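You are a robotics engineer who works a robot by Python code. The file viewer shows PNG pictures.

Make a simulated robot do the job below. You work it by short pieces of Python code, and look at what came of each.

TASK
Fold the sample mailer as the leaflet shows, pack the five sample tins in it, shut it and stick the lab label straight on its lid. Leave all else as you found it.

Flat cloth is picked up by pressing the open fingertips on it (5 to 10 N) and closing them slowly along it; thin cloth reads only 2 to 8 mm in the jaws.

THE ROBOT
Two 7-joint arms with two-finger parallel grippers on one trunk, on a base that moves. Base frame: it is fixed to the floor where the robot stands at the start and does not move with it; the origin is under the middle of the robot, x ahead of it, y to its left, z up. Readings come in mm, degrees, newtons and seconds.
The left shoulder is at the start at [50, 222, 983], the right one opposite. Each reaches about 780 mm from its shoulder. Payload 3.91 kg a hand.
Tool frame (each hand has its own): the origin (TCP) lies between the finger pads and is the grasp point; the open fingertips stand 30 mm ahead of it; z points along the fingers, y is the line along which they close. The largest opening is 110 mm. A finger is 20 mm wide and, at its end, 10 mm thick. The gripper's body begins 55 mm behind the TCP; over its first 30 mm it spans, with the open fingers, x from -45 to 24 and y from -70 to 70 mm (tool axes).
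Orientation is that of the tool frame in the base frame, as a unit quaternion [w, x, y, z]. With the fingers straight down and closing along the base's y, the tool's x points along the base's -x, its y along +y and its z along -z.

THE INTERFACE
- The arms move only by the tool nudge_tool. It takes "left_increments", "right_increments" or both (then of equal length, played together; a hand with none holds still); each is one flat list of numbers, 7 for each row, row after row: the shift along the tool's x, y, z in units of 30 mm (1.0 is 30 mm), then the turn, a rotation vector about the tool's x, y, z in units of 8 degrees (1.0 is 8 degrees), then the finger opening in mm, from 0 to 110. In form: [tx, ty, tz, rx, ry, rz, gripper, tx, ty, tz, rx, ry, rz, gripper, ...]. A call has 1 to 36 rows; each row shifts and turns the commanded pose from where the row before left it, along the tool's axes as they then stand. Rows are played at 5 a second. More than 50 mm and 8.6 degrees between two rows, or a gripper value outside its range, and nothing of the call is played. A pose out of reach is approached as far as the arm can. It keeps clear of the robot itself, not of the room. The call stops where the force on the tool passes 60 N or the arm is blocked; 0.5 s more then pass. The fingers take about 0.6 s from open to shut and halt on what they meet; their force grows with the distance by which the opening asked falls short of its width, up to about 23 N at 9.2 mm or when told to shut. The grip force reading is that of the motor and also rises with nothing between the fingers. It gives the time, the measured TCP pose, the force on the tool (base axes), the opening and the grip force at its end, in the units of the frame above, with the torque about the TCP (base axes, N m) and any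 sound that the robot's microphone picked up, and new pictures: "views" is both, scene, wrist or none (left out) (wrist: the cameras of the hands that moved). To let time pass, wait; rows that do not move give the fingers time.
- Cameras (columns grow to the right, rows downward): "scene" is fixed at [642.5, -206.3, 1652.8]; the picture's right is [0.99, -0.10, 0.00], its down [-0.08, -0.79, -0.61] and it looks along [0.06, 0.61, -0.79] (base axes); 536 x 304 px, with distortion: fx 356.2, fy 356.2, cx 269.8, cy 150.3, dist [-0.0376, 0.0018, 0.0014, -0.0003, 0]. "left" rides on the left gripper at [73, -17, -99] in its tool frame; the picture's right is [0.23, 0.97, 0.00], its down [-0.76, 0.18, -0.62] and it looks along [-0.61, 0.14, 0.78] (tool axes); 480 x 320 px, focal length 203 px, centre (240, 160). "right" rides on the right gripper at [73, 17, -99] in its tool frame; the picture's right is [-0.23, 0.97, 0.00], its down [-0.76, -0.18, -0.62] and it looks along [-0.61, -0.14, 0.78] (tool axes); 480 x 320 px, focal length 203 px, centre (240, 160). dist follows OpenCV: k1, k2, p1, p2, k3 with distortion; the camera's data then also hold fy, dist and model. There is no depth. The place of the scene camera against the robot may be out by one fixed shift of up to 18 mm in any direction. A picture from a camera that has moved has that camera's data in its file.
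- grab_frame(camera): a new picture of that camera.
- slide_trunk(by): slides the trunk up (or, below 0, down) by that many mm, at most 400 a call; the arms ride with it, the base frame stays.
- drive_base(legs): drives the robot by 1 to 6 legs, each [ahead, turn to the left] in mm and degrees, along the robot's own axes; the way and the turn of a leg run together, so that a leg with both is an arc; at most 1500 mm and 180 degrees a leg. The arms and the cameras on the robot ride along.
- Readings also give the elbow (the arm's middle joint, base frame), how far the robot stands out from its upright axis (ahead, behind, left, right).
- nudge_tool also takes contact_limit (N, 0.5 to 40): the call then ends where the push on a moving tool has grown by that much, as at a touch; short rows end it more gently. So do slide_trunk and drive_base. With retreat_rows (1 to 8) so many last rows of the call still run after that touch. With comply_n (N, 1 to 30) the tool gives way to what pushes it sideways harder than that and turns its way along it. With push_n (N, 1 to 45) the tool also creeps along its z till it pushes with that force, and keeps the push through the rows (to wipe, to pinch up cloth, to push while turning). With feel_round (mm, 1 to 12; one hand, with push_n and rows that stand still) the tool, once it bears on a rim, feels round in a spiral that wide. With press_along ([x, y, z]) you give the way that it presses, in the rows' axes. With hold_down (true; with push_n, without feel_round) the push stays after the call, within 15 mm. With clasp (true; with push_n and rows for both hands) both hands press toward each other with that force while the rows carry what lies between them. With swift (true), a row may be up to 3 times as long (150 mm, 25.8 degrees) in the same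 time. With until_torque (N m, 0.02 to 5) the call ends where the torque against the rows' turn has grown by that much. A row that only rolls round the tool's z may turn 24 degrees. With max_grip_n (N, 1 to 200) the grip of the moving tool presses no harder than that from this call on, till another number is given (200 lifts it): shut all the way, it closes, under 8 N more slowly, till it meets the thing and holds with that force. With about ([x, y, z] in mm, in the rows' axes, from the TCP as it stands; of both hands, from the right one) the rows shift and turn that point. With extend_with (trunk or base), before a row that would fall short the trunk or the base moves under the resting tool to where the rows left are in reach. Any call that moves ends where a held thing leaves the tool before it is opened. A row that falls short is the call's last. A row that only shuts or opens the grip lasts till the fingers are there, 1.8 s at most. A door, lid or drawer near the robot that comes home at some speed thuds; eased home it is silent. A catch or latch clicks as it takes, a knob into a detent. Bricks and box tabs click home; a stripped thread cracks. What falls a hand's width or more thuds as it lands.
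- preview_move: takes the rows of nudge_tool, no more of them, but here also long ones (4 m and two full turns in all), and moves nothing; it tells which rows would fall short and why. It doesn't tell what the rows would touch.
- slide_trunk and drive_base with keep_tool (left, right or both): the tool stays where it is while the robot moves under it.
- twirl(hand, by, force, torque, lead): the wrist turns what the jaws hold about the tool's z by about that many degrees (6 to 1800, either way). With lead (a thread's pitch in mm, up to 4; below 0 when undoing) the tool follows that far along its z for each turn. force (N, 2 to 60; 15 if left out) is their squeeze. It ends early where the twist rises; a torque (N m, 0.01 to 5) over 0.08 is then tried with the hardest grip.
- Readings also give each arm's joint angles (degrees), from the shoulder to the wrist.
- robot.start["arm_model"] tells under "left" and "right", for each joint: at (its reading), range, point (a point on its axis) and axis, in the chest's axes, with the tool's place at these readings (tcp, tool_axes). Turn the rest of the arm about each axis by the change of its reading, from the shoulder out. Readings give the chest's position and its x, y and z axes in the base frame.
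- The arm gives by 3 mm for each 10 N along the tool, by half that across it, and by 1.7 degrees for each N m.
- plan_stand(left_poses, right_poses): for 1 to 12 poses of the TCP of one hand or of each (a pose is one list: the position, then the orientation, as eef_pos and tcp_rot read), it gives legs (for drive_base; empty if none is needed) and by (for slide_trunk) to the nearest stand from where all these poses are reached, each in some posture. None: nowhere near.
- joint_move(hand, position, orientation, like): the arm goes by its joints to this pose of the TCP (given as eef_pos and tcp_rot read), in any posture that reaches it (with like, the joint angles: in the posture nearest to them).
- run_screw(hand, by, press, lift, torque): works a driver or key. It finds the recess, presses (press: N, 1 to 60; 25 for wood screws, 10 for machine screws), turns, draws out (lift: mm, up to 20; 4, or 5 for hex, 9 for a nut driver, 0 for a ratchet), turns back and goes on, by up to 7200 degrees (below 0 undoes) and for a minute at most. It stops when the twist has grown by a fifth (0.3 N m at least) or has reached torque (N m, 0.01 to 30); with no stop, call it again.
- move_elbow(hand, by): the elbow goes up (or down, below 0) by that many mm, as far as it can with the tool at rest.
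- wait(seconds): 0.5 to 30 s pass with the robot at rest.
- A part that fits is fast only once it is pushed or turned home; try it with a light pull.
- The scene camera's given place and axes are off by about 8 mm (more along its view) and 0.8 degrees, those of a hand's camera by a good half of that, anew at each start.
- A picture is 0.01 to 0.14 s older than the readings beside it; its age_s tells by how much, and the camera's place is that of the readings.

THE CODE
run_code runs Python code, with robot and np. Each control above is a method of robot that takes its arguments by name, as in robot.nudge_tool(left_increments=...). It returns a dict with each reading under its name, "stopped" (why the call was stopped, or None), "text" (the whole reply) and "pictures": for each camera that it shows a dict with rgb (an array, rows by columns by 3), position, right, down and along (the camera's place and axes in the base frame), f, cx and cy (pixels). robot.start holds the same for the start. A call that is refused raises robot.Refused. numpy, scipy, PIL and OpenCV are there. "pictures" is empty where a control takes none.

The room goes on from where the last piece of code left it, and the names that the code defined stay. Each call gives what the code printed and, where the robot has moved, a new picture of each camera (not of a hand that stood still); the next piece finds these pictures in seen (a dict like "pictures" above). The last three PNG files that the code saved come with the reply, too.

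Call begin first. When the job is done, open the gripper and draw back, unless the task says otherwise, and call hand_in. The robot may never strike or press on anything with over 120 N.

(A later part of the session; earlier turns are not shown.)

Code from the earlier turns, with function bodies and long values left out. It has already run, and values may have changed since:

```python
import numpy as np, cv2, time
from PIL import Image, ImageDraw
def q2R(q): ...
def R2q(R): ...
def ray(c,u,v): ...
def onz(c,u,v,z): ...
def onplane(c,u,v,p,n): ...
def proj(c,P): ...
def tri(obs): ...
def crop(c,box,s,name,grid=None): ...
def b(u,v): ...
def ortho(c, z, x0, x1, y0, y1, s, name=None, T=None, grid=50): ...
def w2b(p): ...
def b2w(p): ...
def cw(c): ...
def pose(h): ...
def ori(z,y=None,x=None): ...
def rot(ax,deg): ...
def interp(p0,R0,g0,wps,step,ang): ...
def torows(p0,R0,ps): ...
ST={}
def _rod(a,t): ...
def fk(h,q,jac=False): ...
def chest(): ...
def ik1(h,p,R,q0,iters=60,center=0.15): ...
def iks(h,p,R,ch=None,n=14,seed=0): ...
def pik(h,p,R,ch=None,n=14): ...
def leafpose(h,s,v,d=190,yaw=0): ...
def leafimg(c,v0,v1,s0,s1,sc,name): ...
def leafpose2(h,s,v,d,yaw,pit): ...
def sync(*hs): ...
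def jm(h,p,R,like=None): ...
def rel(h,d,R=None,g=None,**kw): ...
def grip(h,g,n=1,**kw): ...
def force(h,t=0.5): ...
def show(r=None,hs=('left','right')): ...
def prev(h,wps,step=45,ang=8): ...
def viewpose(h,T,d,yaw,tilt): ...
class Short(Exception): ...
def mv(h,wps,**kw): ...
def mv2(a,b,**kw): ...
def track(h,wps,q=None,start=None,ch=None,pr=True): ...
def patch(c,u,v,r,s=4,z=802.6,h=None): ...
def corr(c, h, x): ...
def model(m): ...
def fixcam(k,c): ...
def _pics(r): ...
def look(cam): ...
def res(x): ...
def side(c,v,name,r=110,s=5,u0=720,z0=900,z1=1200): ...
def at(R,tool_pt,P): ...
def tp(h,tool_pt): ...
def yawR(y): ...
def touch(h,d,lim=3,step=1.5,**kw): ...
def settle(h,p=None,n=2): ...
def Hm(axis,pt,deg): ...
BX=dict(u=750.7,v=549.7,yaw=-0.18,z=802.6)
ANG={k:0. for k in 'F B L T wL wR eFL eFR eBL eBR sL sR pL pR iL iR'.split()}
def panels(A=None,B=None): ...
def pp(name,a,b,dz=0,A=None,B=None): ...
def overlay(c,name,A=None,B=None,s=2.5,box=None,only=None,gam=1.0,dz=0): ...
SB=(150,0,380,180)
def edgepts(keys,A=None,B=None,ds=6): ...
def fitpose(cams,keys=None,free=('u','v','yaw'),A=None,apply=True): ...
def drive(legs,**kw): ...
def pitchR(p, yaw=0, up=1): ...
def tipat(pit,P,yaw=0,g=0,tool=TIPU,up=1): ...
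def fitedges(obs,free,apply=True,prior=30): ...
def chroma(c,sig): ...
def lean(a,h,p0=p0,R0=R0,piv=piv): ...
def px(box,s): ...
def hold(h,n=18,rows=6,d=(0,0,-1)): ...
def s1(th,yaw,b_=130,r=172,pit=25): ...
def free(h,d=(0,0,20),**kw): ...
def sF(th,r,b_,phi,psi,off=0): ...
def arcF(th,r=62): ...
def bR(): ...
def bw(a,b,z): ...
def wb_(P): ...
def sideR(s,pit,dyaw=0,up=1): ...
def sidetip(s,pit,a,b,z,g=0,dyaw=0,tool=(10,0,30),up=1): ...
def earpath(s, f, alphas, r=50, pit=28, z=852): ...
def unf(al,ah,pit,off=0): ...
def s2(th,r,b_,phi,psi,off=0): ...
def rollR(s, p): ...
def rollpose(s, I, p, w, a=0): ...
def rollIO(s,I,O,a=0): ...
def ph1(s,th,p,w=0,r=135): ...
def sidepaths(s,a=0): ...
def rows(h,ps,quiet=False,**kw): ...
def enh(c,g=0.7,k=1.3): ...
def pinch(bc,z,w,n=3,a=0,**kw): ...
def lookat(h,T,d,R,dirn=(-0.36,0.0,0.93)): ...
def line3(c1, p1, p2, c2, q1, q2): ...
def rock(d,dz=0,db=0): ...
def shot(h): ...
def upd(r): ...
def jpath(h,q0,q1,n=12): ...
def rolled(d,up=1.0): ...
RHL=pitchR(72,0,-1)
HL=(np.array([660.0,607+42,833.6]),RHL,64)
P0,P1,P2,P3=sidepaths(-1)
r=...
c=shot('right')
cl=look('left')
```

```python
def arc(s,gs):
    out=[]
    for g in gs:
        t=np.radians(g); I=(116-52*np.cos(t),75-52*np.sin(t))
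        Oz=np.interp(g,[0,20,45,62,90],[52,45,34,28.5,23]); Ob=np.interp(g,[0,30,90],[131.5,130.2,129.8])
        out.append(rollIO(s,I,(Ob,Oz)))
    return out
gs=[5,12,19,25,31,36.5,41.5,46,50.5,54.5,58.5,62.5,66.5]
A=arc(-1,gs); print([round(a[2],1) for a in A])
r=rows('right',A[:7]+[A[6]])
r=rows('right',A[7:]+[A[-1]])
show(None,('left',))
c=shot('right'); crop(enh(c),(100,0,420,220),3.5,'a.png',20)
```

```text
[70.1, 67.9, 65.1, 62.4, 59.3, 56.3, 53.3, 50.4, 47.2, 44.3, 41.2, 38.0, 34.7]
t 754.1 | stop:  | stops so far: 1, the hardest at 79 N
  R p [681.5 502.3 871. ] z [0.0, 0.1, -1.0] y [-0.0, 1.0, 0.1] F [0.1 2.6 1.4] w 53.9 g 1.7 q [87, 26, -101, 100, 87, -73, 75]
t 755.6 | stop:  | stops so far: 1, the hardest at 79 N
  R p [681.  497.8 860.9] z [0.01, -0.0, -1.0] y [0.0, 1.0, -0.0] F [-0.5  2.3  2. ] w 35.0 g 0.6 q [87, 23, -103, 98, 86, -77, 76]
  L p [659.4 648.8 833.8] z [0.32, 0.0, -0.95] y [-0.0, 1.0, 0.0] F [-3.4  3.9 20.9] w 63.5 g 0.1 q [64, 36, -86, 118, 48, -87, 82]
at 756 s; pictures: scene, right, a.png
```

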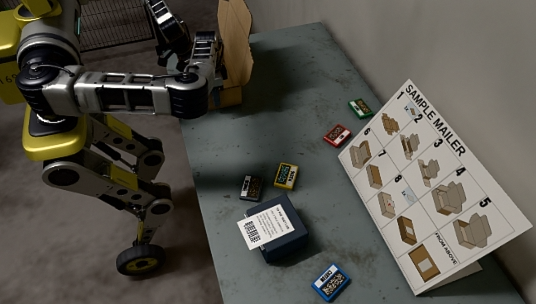

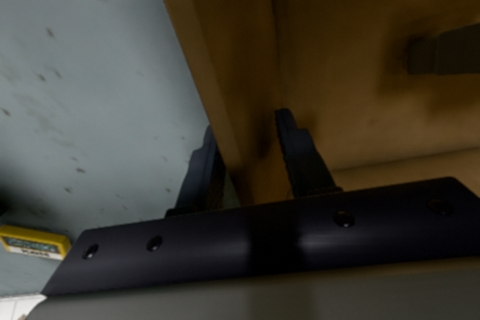

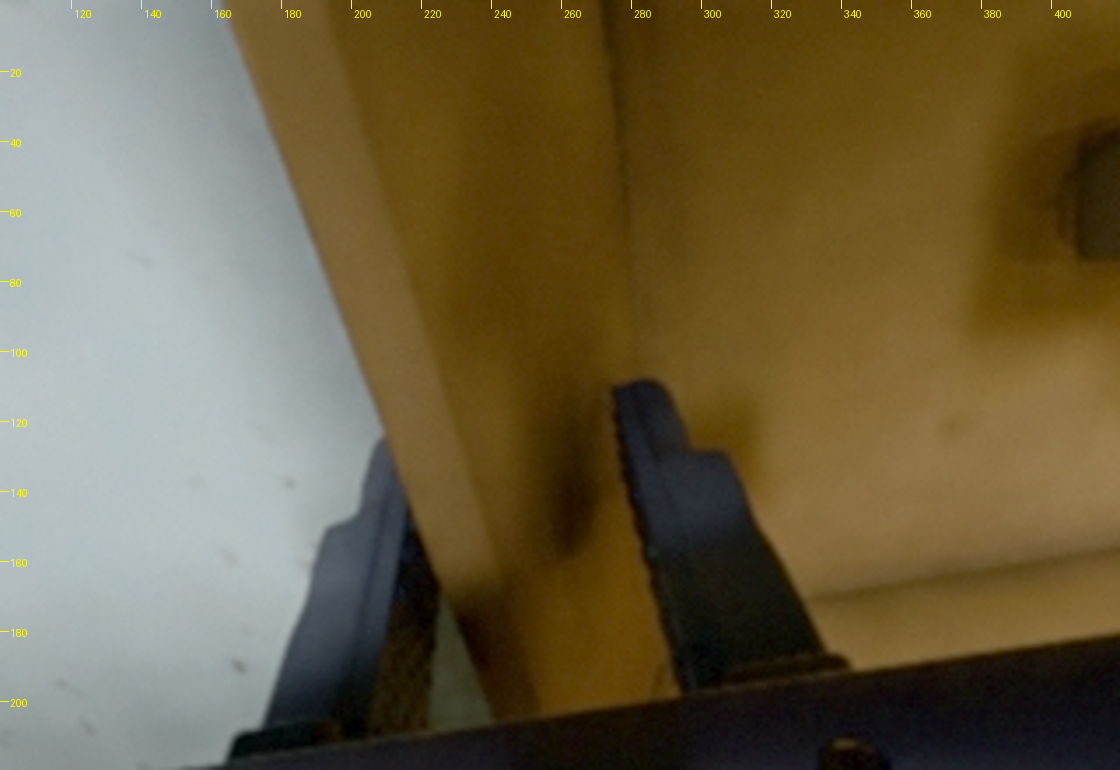

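```python
off=np.array([0.8,-2.0,0])
A=[(p+off,R,g) for p,R,g in arc(-1,[70.5,74.5,78.5,82.5,86.5,90])]; print([round(a[2],1) for a in A])
for a in A[:3]:
    r=rows('right',[a,a])
c=shot('right'); crop(enh(c),(100,0,420,220),3.5,'a.png',20); show(None,('right',))
```

```text
[31.3, 27.8, 24.3, 20.7, 17.0, 13.8]
t 756.8 | stop:  | stops so far: 1, the hardest at 79 N
  R p [682.2 494.2 860.1] z [-0.0, -0.02, -1.0] y [-0.0, 1.0, -0.02] F [-0.9  4.2  0.9] w 31.6 g 2.7 q [88, 22, -103, 98, 86, -78, 76]
t 757.4 | stop:  | stops so far: 1, the hardest at 79 N
  R p [682.3 494.1 860.6] z [-0.0, -0.03, -1.0] y [-0.0, 1.0, -0.03] F [0.3 8.5 1.4] w 29.3 g 4.1 q [88, 22, -103, 97, 86, -78, 76]
t 757.9 | stop:  | stops so far: 1, the hardest at 79 N
  R p [682.1 494.7 860.2] z [0.0, -0.03, -1.0] y [-0.01, 1.0, -0.03] F [-0.7 11.5  4. ] w 27.0 g 5.6 q [88, 22, -103, 98, 85, -78, 76]
  R p [682.2 494.5 860.2] z [0.0, -0.03, -1.0] y [-0.01, 1.0, -0.03] F [ 0.1 11.6  3.1] w 26.9 g 5.8 q [88, 22, -103, 98, 85, -78, 76]
at 758 s; pictures: scene, right, a.png
```

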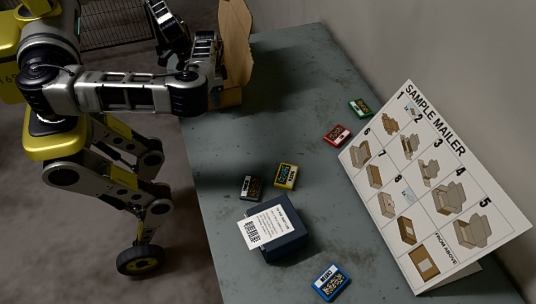

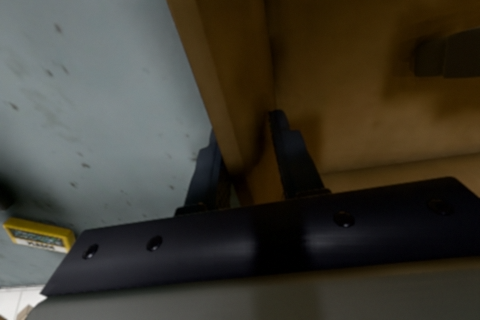

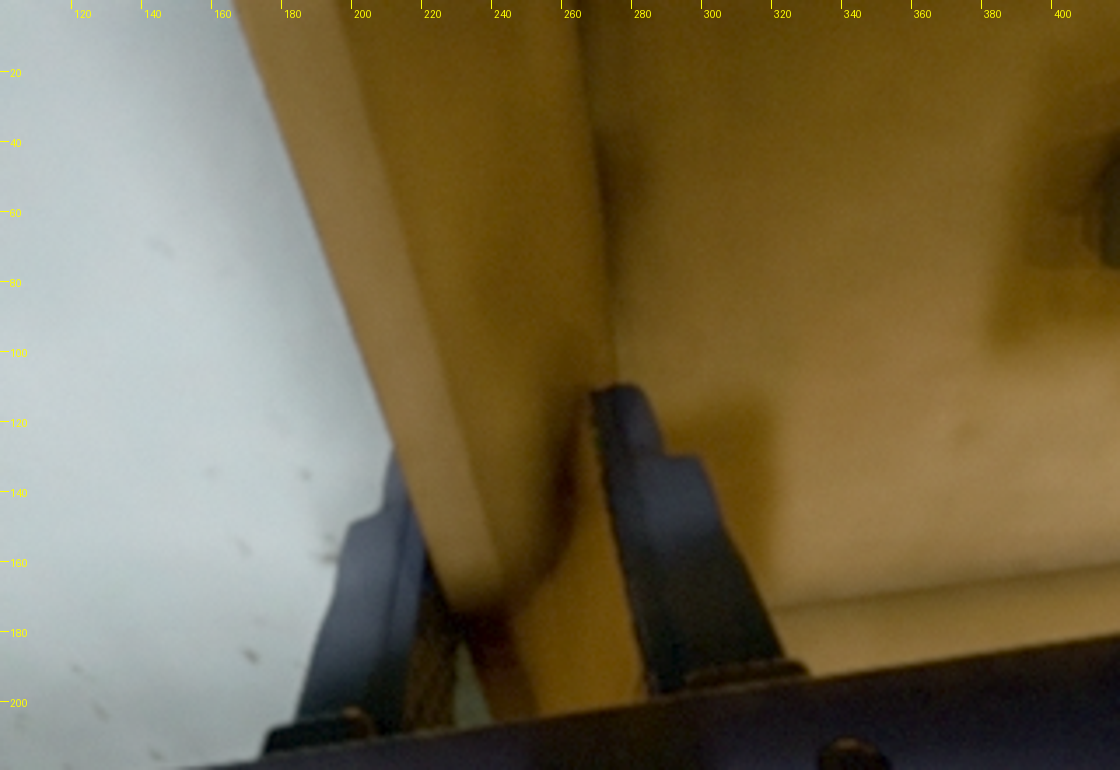

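```python
def pinch(h,s,vo,z,tilt,w,g=0,n=2):
    # outer pad tip at (u, vo, z); hand tilted top-outward by tilt; w is the present opening
    R=rollR(s,90-tilt); e=np.array([0,-s*np.cos(np.radians(tilt)),np.sin(np.radians(tilt))])
    P=np.array([BX['u'],vo,z])+e*w/2-R@[0,0,30]
    r=rows(h,[(P,R,g)]*n,quiet=True)
    print('tilt',tilt,'p',pose(h)[0],'w',ST[h+'_width'],'g',ST[h+'_grip_force'],'F',b2w(ST[h+'_ft_force']),'T',b2w(ST[h+'_wrist_torque']).round(2).tolist())
    return r
pinch('right',-1,481,829.5,-1,26,g=18)
pinch('right',-1,481,829.5,0,ST['right_width'],g=0)
for t in(1.5,3,4.5):
    pinch('right',-1,481,829.5,t,ST['right_width'],g=0)
show(None,('left',))
c=shot('right'); crop(enh(c),(100,0,420,220),3.5,'a.png',20); show(None,('right',))
```

```text
tilt -1 p [682.2 494.2 860.4] w 22.5 g 11.2 F [-0.4  0.5  3.2] T [0.45, 0.11, 0.01]
tilt 0 p [682.4 492.6 860.3] w 19.1 g 20.7 F [-1.  -0.8  3.3] T [0.35, -0.02, -0.01]
tilt 1.5 p [681.7 491.7 861.3] w 17.5 g 18.0 F [-0.9  1.4  2.6] T [0.25, 0.11, -0.02]
tilt 3 p [681.5 489.5 860.6] w 16.4 g 14.4 F [-0.1  3.1  2.3] T [0.09, 0.01, -0.05]
tilt 4.5 p [682.6 489.4 862.5] w 14.8 g 23.0 F [-0.5  3.1  3.9] T [0.25, 0.04, -0.04]
  L p [660.5 647.7 834. ] z [0.32, -0.0, -0.95] y [-0.0, 1.0, -0.0] F [-3.2 -1.5 20.6] w 63.3 g 0.1 q [64, 36, -86, 118, 48, -87, 82]
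  R p [682.6 489.4 862.5] z [0.0, 0.08, -1.0] y [-0.0, 1.0, 0.08] F [0.1 3.4 2.9] w 14.7 g 22.9 q [88, 28, -102, 101, 87, -72, 74]
at 762 s; pictures: scene, right, a.png
```

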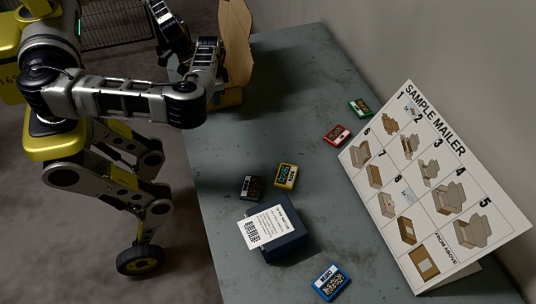

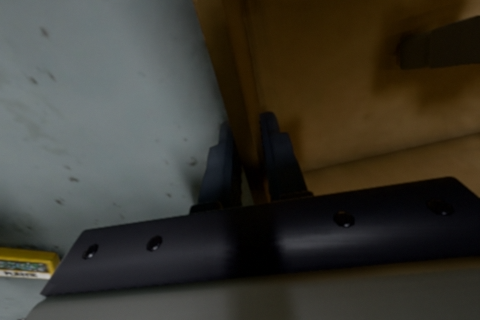

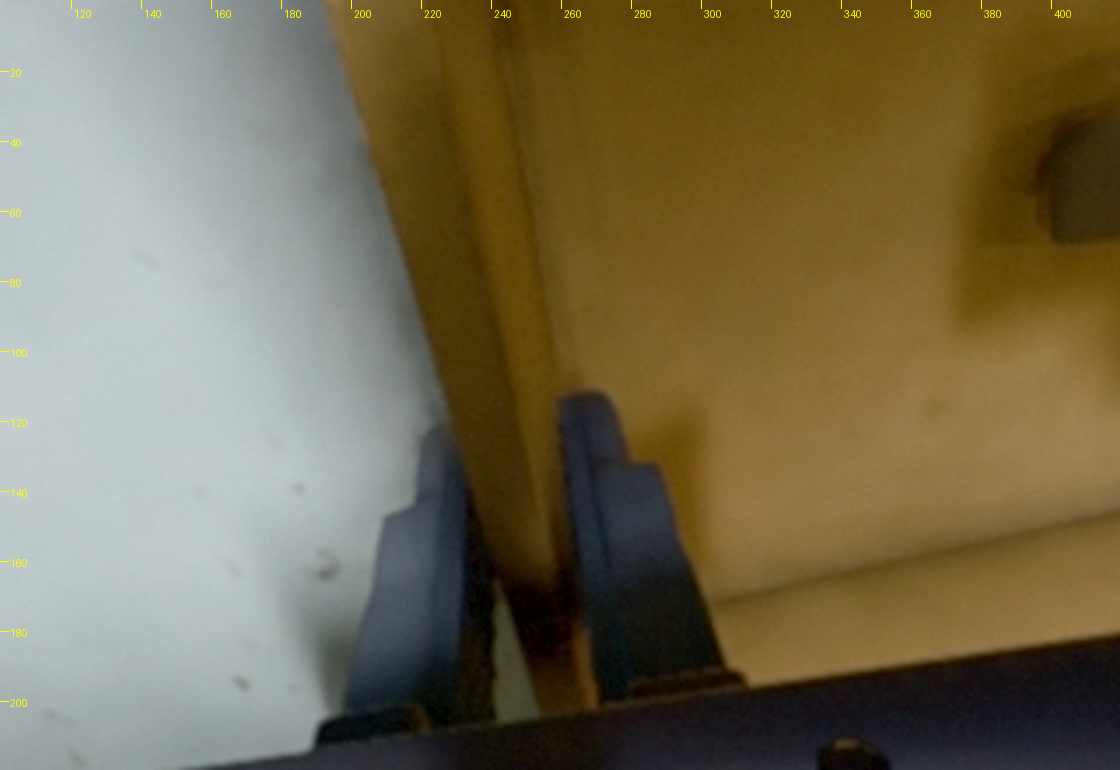

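```python
for t,vo in((3,480.5),(1.5,480),(0,479.5),(0,479.5)):
    pinch('right',-1,vo,829.5,t,ST['right_width'],g=0)
upd(robot.wait(seconds=1.5)); show(None)
c=shot('right'); crop(enh(c),(100,0,420,220),3.5,'a.png',20)
```

```text
tilt 3 p [682.5 490.  862.6] w 14.7 g 22.7 F [1.2 4.  4.6] T [0.35, -0.03, -0.03]
tilt 1.5 p [681.1 489.1 861.9] w 14.6 g 23.3 F [1.3 6.9 3.9] T [0.4, -0.03, -0.1]
tilt 0 p [682.3 490.3 861.6] w 14.6 g 22.8 F [-1.6  6.8  4.3] T [0.58, 0.06, -0.06]
tilt 0 p [682.3 490.3 861.6] w 14.5 g 22.8 F [-1.4  6.8  3. ] T [0.55, 0.08, -0.05]
  L p [660.5 647.7 834. ] z [0.32, -0.0, -0.95] y [-0.0, 1.0, -0.0] F [-3.  -1.5 19.8] w 63.3 g 0.1 q [64, 36, -86, 118, 48, -87, 82]
  R p [682.3 490.2 861.6] z [0.0, 0.02, -1.0] y [-0.0, 1.0, 0.02] F [-0.8  5.6  3.8] w 14.1 g 22.7 q [88, 25, -103, 99, 86, -75, 75]
at 766 s; pictures: scene, right, a.png
```

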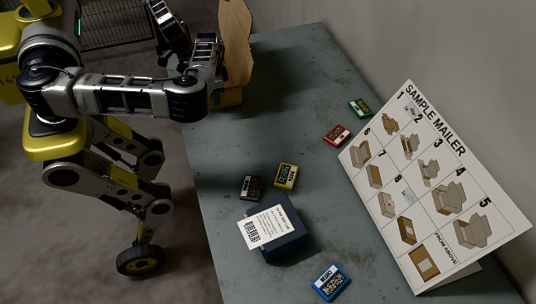

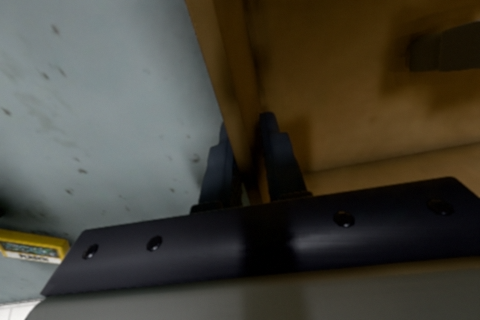

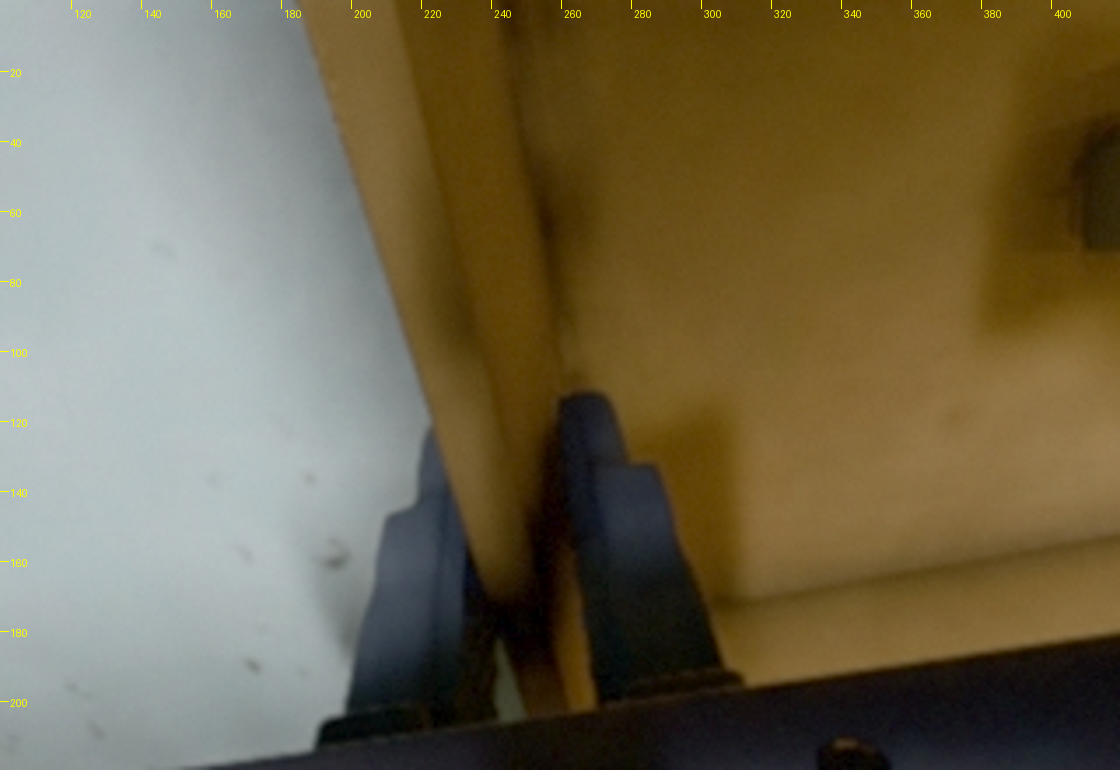

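```python
BX['v']=609.3
pinch('right',-1,480,829.5,0,20,g=20,n=3)
pinch('right',-1,480.5,824.5,-1,20,g=20)
pinch('right',-1,482,824.5,-1,14,g=0,n=3)
for t in(1,3,5):
    pinch('right',-1,482,824.5,t,ST['right_width'],g=0,n=3)
c=shot('right'); crop(enh(c),(100,0,420,220),3.5,'a.png',20); show(None)
```

```text
tilt 0 p [682.3 491.  859.5] w 20.1 g 0.0 F [-0.8  0.8  0. ] T [-0.03, 0.01, 0.01]
tilt -1 p [680.3 491.6 852.7] w 20.1 g 0.0 F [-0.1 -0.1  0.1] T [-0.03, -0.0, -0.02]
tilt -1 p [681.  488.4 852.4] w 8.7 g 22.6 F [ 0.2 -4.8  1.3] T [0.28, 0.03, 0.04]
tilt 1 p [681.  488.1 852.5] w 8.7 g 23.5 F [ 0.1  2.7 -0.9] T [-0.36, -0.04, -0.05]
tilt 3 p [681.  488.  852.5] w 9.3 g 22.8 F [ 0.9  6.6 -1.2] T [-1.11, -0.04, -0.02]
tilt 5 p [680.9 487.9 852.5] w 11.0 g 22.7 F [ 0.8  4.4 -1.5] T [-1.18, 0.16, -0.04]
  L p [660.7 648.1 834. ] z [0.32, -0.0, -0.95] y [-0.0, 1.0, -0.0] F [-2.8 -0.6 20.3] w 63.3 g 0.1 q [64, 36, -86, 118, 48, -87, 82]
  R p [680.9 487.9 852.5] z [-0.0, 0.05, -1.0] y [-0.0, 1.0, 0.05] F [ 0.8  5.2 -1.4] w 11.0 g 23.4 q [87, 26, -103, 100, 86, -74, 75]
at 771 s; pictures: scene, right, a.png
```

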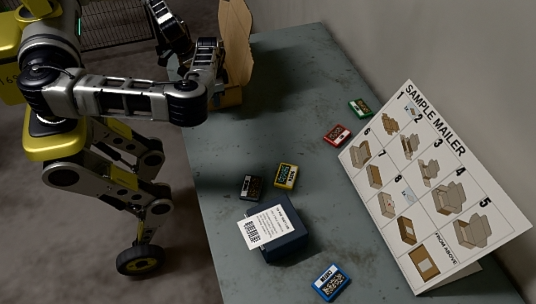

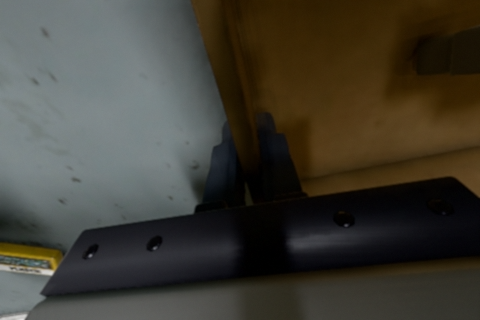

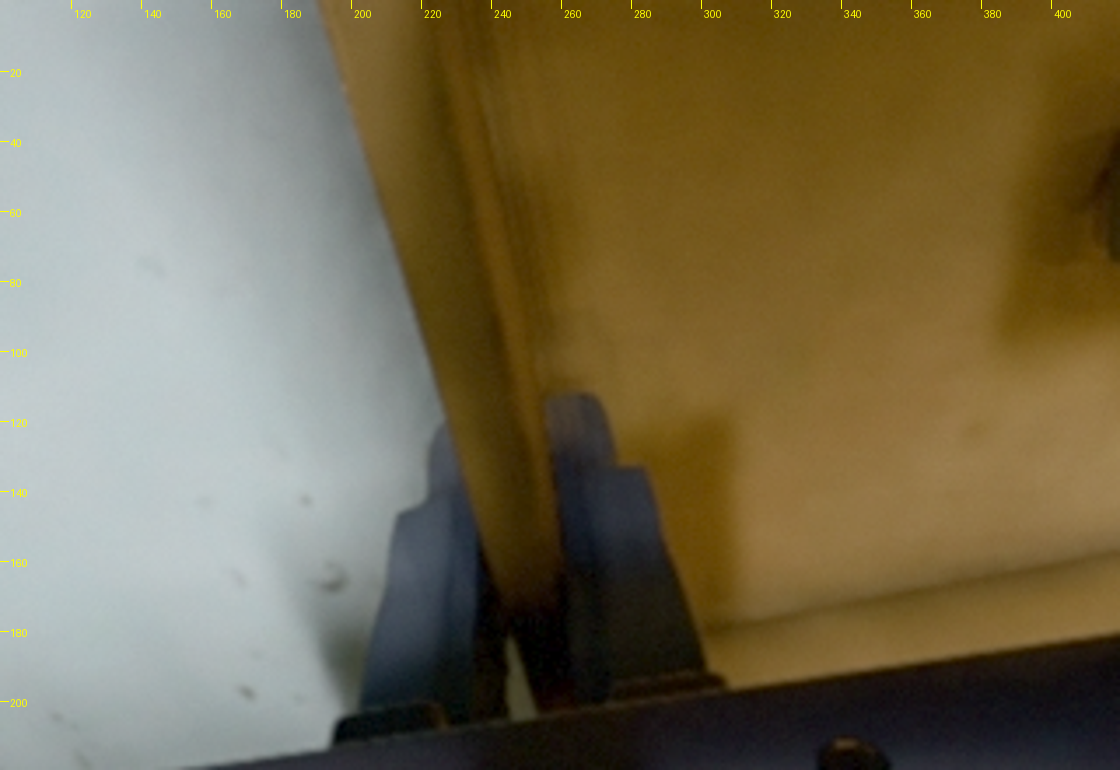

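```python
for t in(2,0):
    pinch('right',-1,482.5,823.5,t,9,g=0,n=2)
upd(robot.wait(seconds=0.5)); show(None,('right',)); vR=pose('right')[0][1]
sync('right'); grip('right',28,3)
c=shot('right'); crop(enh(c),(100,0,420,220),3.5,'a.png',20)
mv('right',[(np.array([682.5,487,930.]),rollR(-1,90),28)],step=15)
free('left',[0,0,25])
mv('left',[(np.array([655,660,930.]),pitchR(80,0,-1),4)],step=20)
mv('right',[(np.array([682.5,400,990.]),rollR(-1,80),0)])
mv('left',[(np.array([690,560,925.]),rollR(1,90),4),(np.array([690,560,847.]),rollR(1,90),4)],step=25)
c2=shot('left'); crop(enh(c2),(0,0,240,200),5,'b.png',20)
ortho(enh(c2),802.6,600,780,460,540,6,'c.png',grid=10); print(c2['position'])
```

```text
tilt 2 p [681.  488.  852.4] w 8.9 g 23.2 F [ 0.2  3.3 -0.6] T [-0.8, -0.02, 0.02]
tilt 0 p [681.  488.  852.3] w 8.8 g 23.3 F [-1.4 -2.5  0.8] T [-0.03, 0.06, -0.02]
  R p [681.  488.1 852.3] z [-0.0, -0.0, -1.0] y [0.0, 1.0, -0.0] F [-1.5 -2.3  1.7] w 8.8 g 23.2 q [87, 24, -104, 99, 85, -76, 76]
t 773.8 | stop:  | stops so far: 1, the hardest at 79 N
  R p [681.3 488.6 851.9] z [0.0, 0.0, -1.0] y [0.0, 1.0, 0.0] F [ 0.1 -0.6 -0.4] w 27.9 g 0.0 q [87, 24, -104, 99, 85, -76, 76]
t 776.0 | stop:  | stops so far: 1, the hardest at 79 N
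  R p [682.1 487.3 929.6] z [0.0, 0.0, -1.0] y [0.0, 1.0, 0.0] F [-0.1  0.4  0.2] w 27.9 g 0.0 q [94, 26, -98, 101, 92, -83, 75]
t 778.1 | stop:  | stops so far: 1, the hardest at 79 N
  L p [653.3 662.  930. ] z [0.17, 0.01, -0.98] y [0.0, 1.0, 0.01] F [-0.6  0.4 -0.6] w 3.1 g 0.1 q [73, 37, -75, 120, 70, -99, 78]
t 779.9 | stop:  | stops so far: 1, the hardest at 79 N
  R p [683.8 401.5 989.4] z [0.0, 0.17, -0.98] y [-0.0, 0.98, 0.17] F [-0.1 -0.4 -1. ] w 0.3 g 18.5 q [96, 47, -90, 109, 100, -84, 62]
t 782.2 | stop:  | stops so far: 1, the hardest at 79 N
  L p [689.7 559.8 847. ] z [0.0, 0.01, -1.0] y [0.0, 1.0, 0.01] F [-0.3 -0.4 -0.4] w 3.1 g 0.1 q [69, 14, -82, 89, 69, -92, 73]
[619.6 541.6 946.1]
at 783 s; pictures: scene, right, left, a.png, b.png, c.png
```

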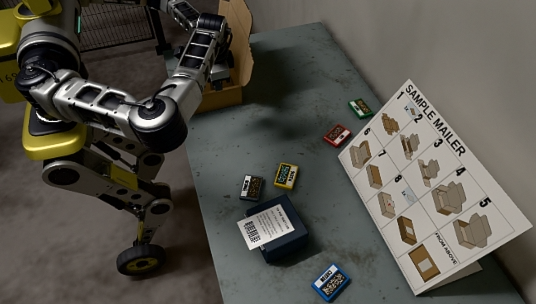

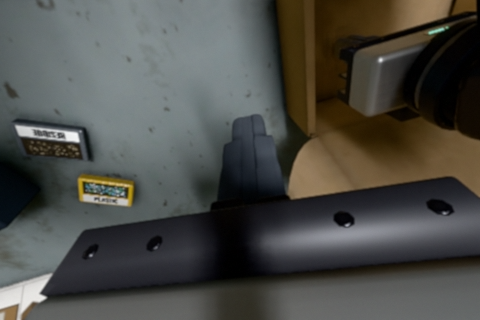

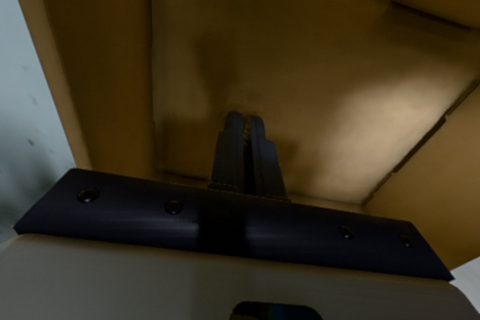

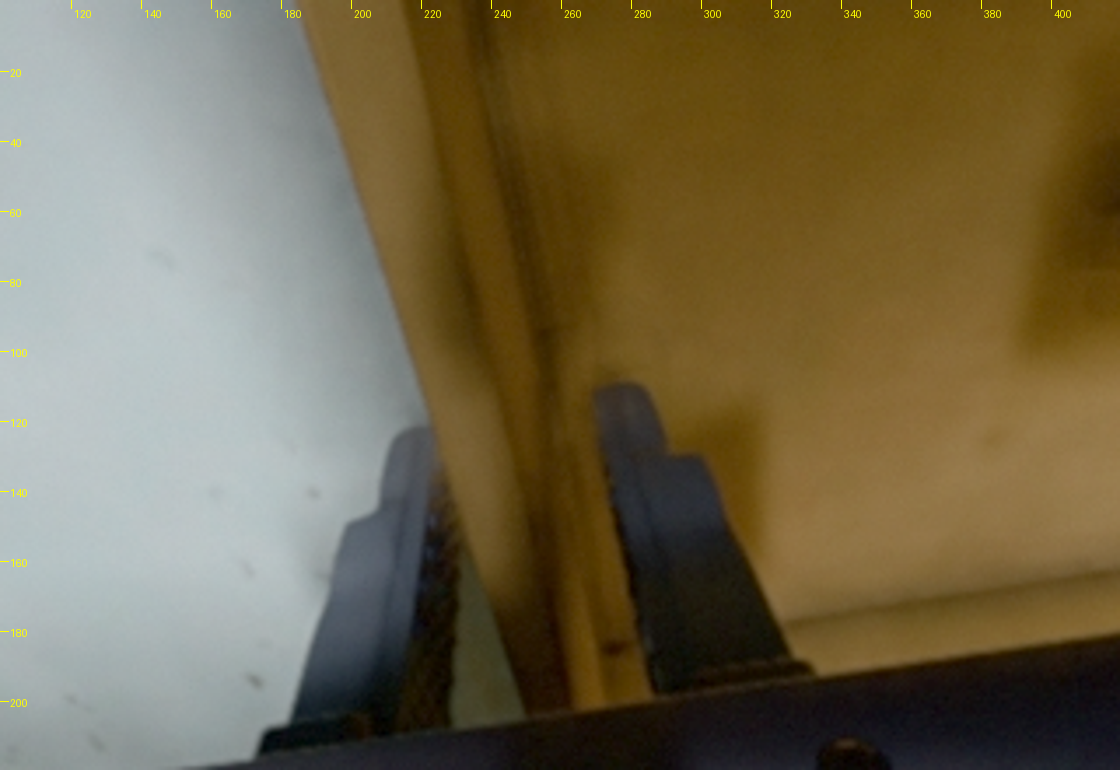

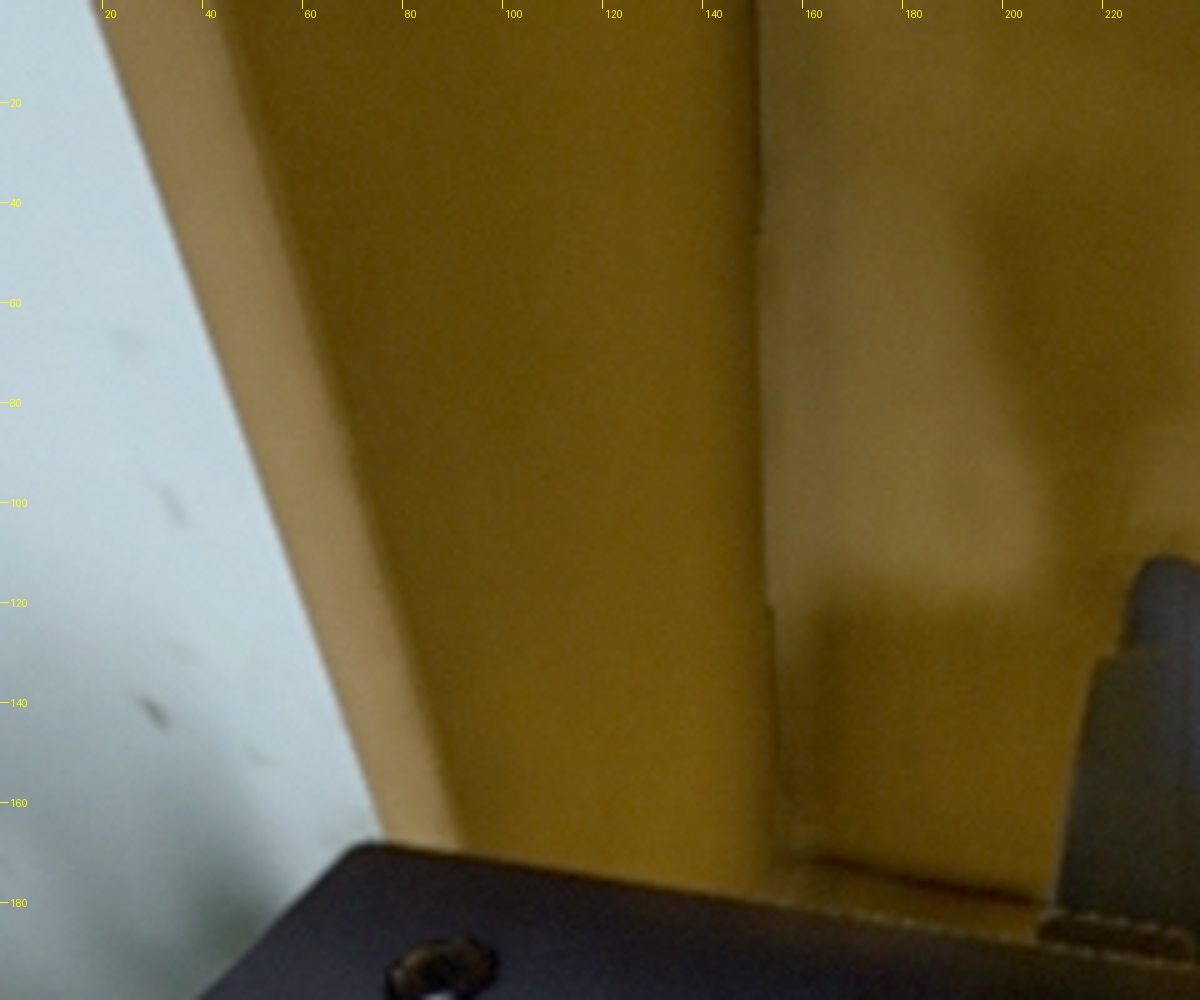

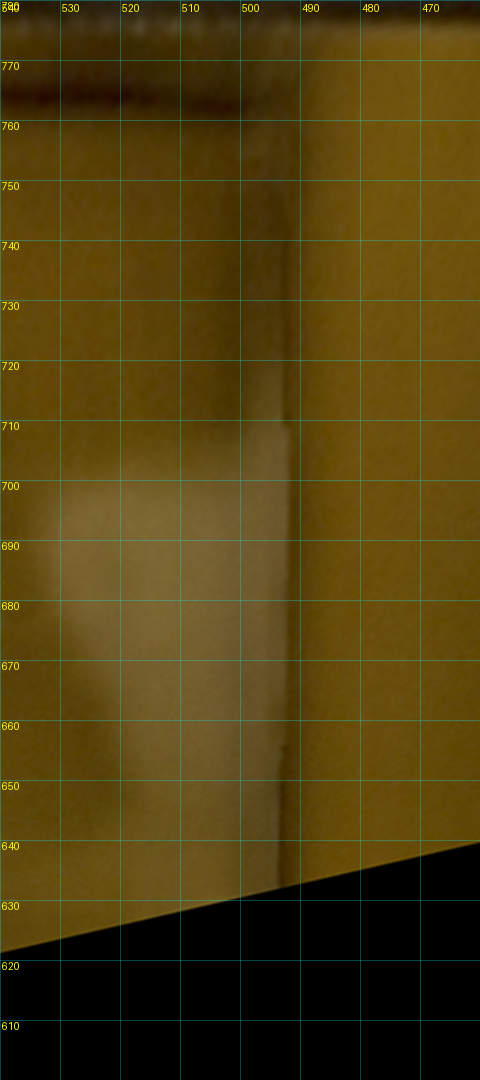

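```python
def vortho(c,v,u0,u1,z0,z1,s,name,grid=10):
    W=int((u1-u0)*s);H=int((z1-z0)*s)
    uu,zz=np.meshgrid(u0+(np.arange(W)+.5)/s,z1-(np.arange(H)+.5)/s)
    P=np.stack([uu.ravel(),np.full(uu.size,float(v)),zz.ravel()],1); uv=proj(c,P).astype(np.float32)
    im=Image.fromarray(cv2.remap(c['rgb'],uv[:,0].reshape(H,W),uv[:,1].reshape(H,W),cv2.INTER_CUBIC)); d=ImageDraw.Draw(im,'RGBA')
    for z in range(int(np.ceil(z0/grid))*grid,int(z1)+1,grid): y=(z1-z)*s; d.line([(0,y),(12,y)],fill=(0,255,255)); d.line([(W-12,y),(W,y)],fill=(0,255,255)); d.text((14,y-5),str(z),fill=(255,255,0))
    for u in range(int(np.ceil(u0/grid))*grid,int(u1)+1,grid): x=(u-u0)*s; d.line([(x,0),(x,10)],fill=(0,255,255)); d.text((x-8,10),str(u),fill=(255,255,0))
    im.save(name)
cs=[look('left') for i in range(6)]
ca=dict(cs[0]); ca['rgb']=np.mean([x['rgb'] for x in cs],0).astype(np.uint8)
crop(enh(ca,0.7,1.8),(340,50,480,220),7,'a.png',20)
vortho(enh(ca,0.7,1.8),725.5,600,770,785,830,7,'b.png',5)
```

```text
at 783 s; pictures: a.png, b.png
```

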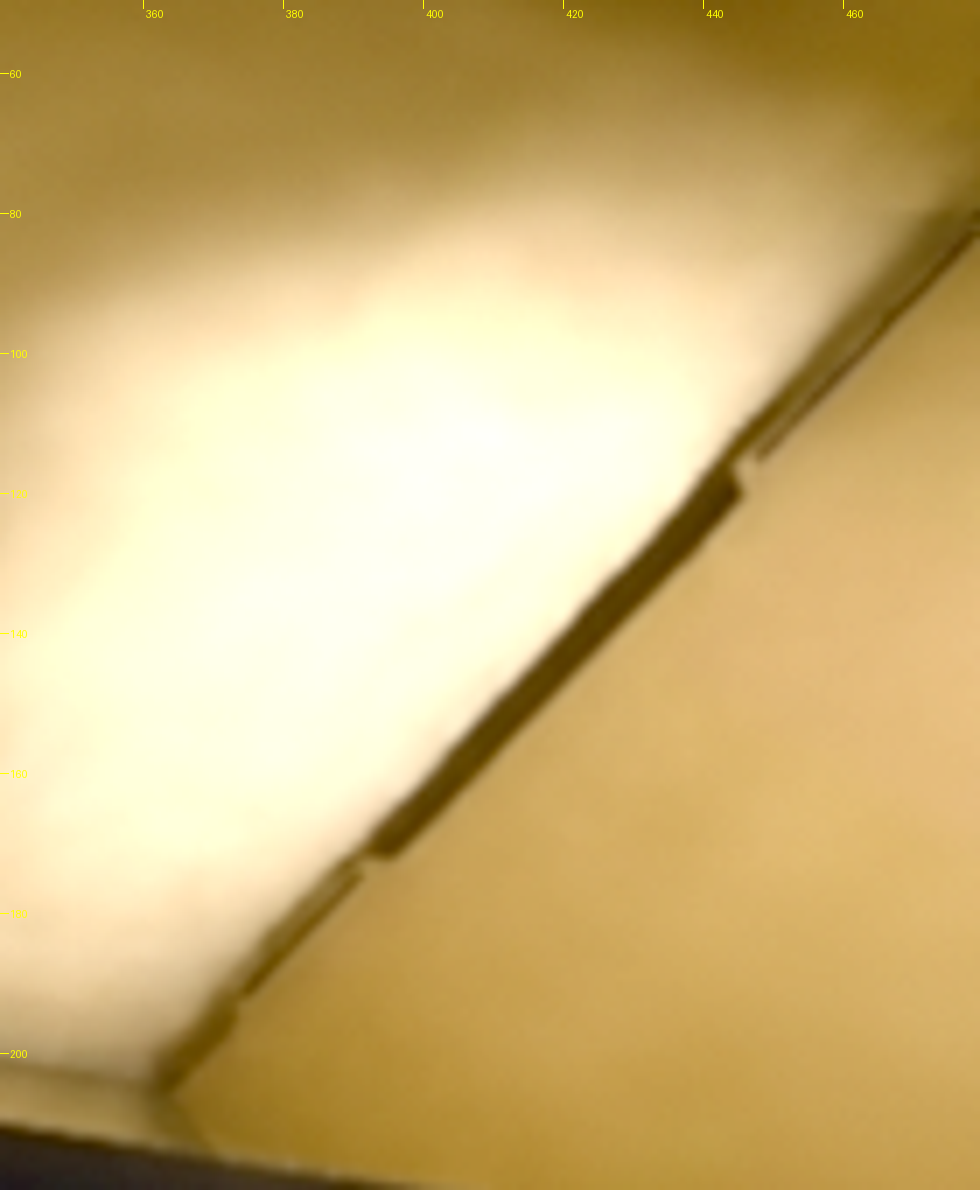

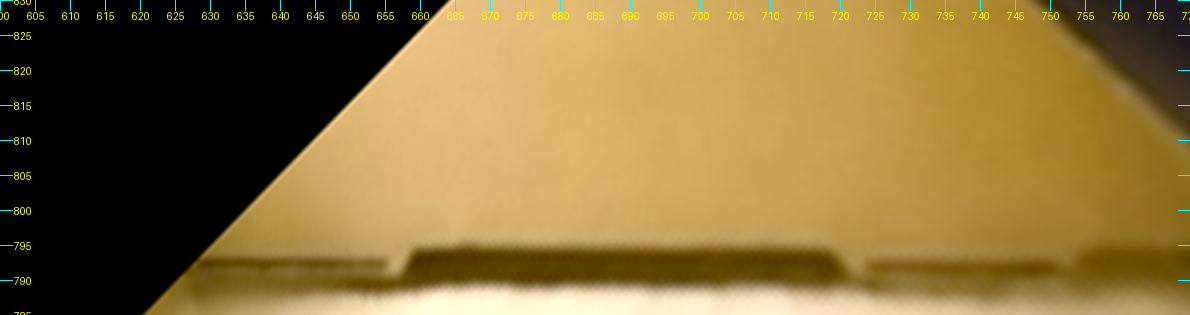

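```python
ortho(enh(ca,0.7,1.5),802.6,600,780,680,760,6,'a.png',grid=10)
mv('left',[(np.array([690,650,847.]),rollR(1,90),4)],step=25)
c3=shot('left'); crop(enh(c3),(200,0,440,200),5,'b.png',20)
ortho(enh(c3),802.6,600,780,680,760,6,'c.png',grid=10); print(c3['position'])
```

```text
t 783.9 | stop:  | stops so far: 1, the hardest at 79 N
  L p [689.2 651.5 848. ] z [0.0, 0.01, -1.0] y [0.0, 1.0, 0.01] F [-0.3  0.4  0.3] w 3.1 g 0.3 q [67, 31, -80, 100, 70, -92, 67]
[619.4 633.3 947.7]
at 784 s; pictures: scene, left, a.png, b.png, c.png
```

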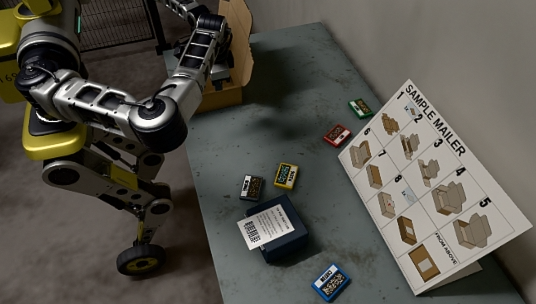

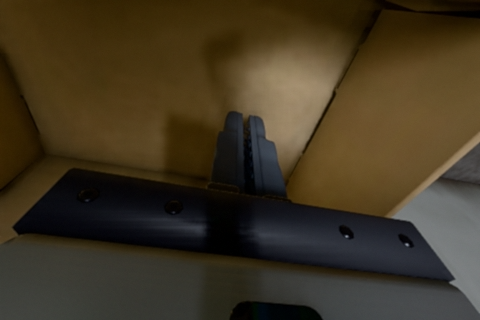

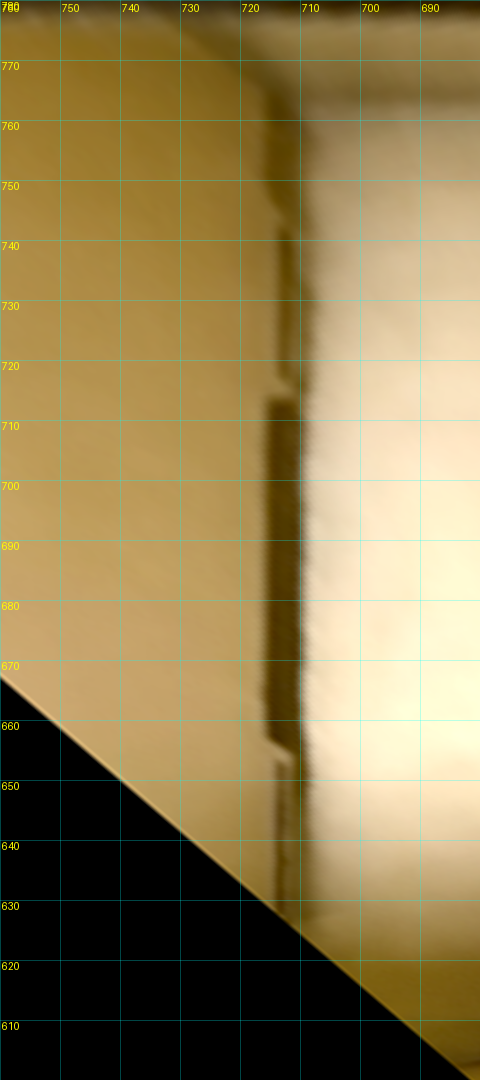

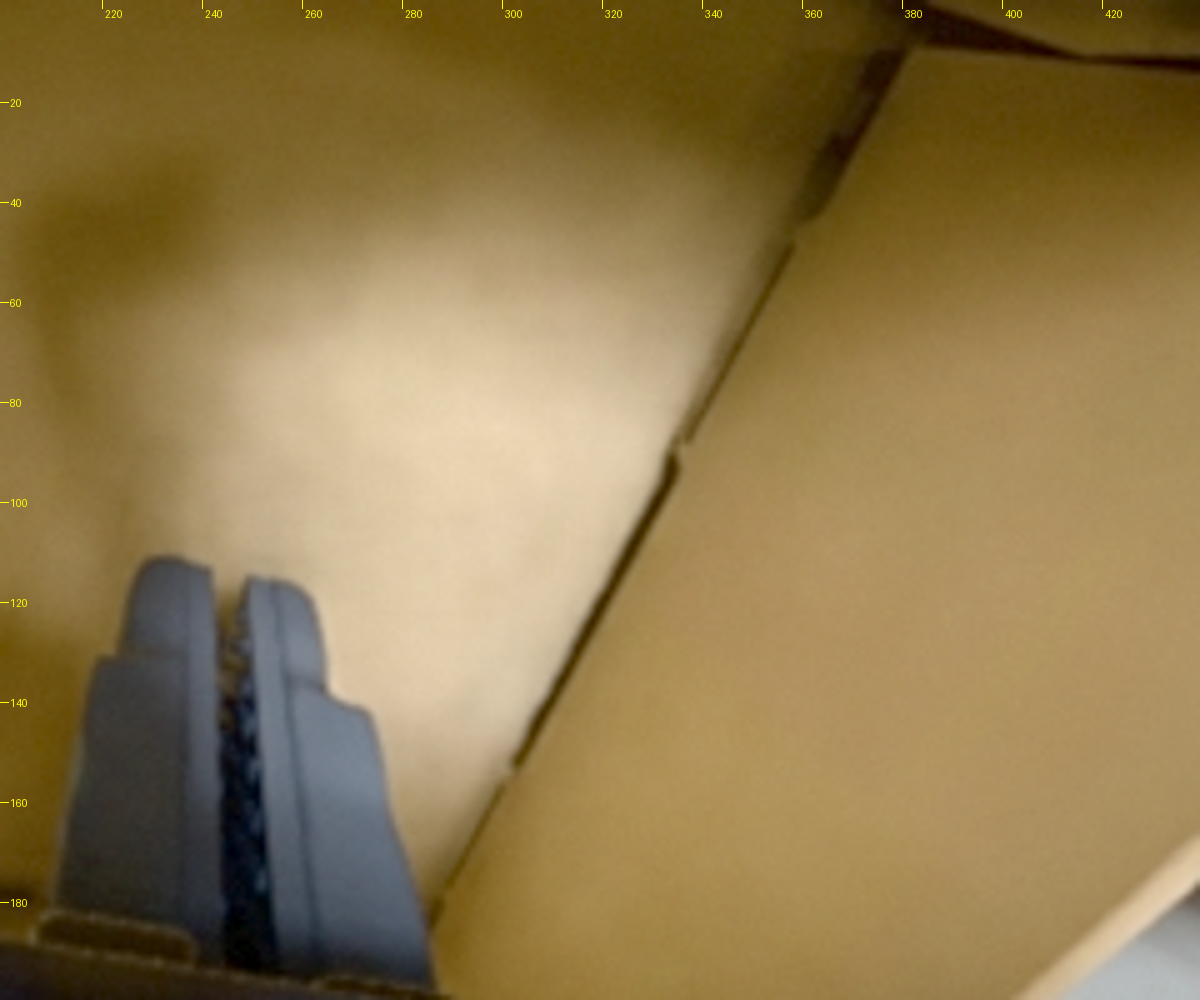

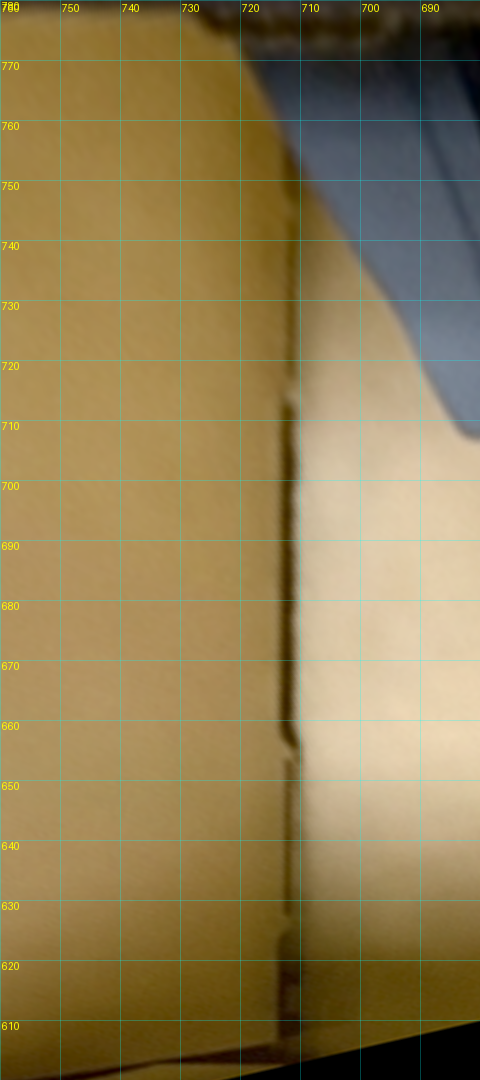

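```python
R=rollR(1,90)
mv('left',[(np.array([685,655,925.]),R,4),(np.array([682.5,726,925.]),R,44)],quiet=True); settle('left')
mv('left',[(np.array([682.5,726,853.]),R,44)],step=8,contact_limit=5); settle('left')
pinch('left',1,738,823,-1,30,g=30)
pinch('left',1,737,823,-1,22,g=22)
pinch('left',1,736,823,-1,15,g=0,n=3)
for i in range(2): pinch('left',1,736,823,-1,ST['left_width'],g=0,n=3)
c=shot('left'); crop(enh(c),(100,0,420,220),3.5,'a.png',20); show(None,('left',))
```

```text
t 790.4 | stop:  | stops so far: 1, the hardest at 79 N
  L p [681.7 727.1 854.4] z [0.0, 0.0, -1.0] y [-0.0, 1.0, 0.0] F [ 0.3 -0.5 -0.3] w 44.2 g 0.0 q [66, 44, -79, 106, 72, -90, 60]
tilt -1 p [682.7 722.2 853.4] w 29.9 g 0.1 F [-0.3 -0.  -0.2] T [-0.04, -0.01, -0.02]
tilt -1 p [681.8 725.6 852.8] w 21.9 g 0.2 F [-0.4 -0.3  0.2] T [-0.04, 0.02, -0.01]
tilt -1 p [681.2 726.6 853.2] w 8.7 g 22.5 F [ 0.7 -0.2  0.9] T [-0.38, -0.08, 0.0]
tilt -1 p [681.9 731.  854.4] w 8.7 g 23.0 F [-0.  -0.5  0.9] T [-0.31, -0.03, -0.04]
tilt -1 p [682.  731.  854.4] w 8.7 g 23.1 F [ 0.3 -0.3  1.1] T [-0.33, -0.07, -0.06]
  L p [682.  731.  854.4] z [-0.0, 0.01, -1.0] y [0.0, 1.0, 0.01] F [-0.2 -0.1  1.5] w 8.7 g 23.6 q [66, 44, -78, 106, 72, -90, 59]
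at 795 s; pictures: scene, left, a.png
```

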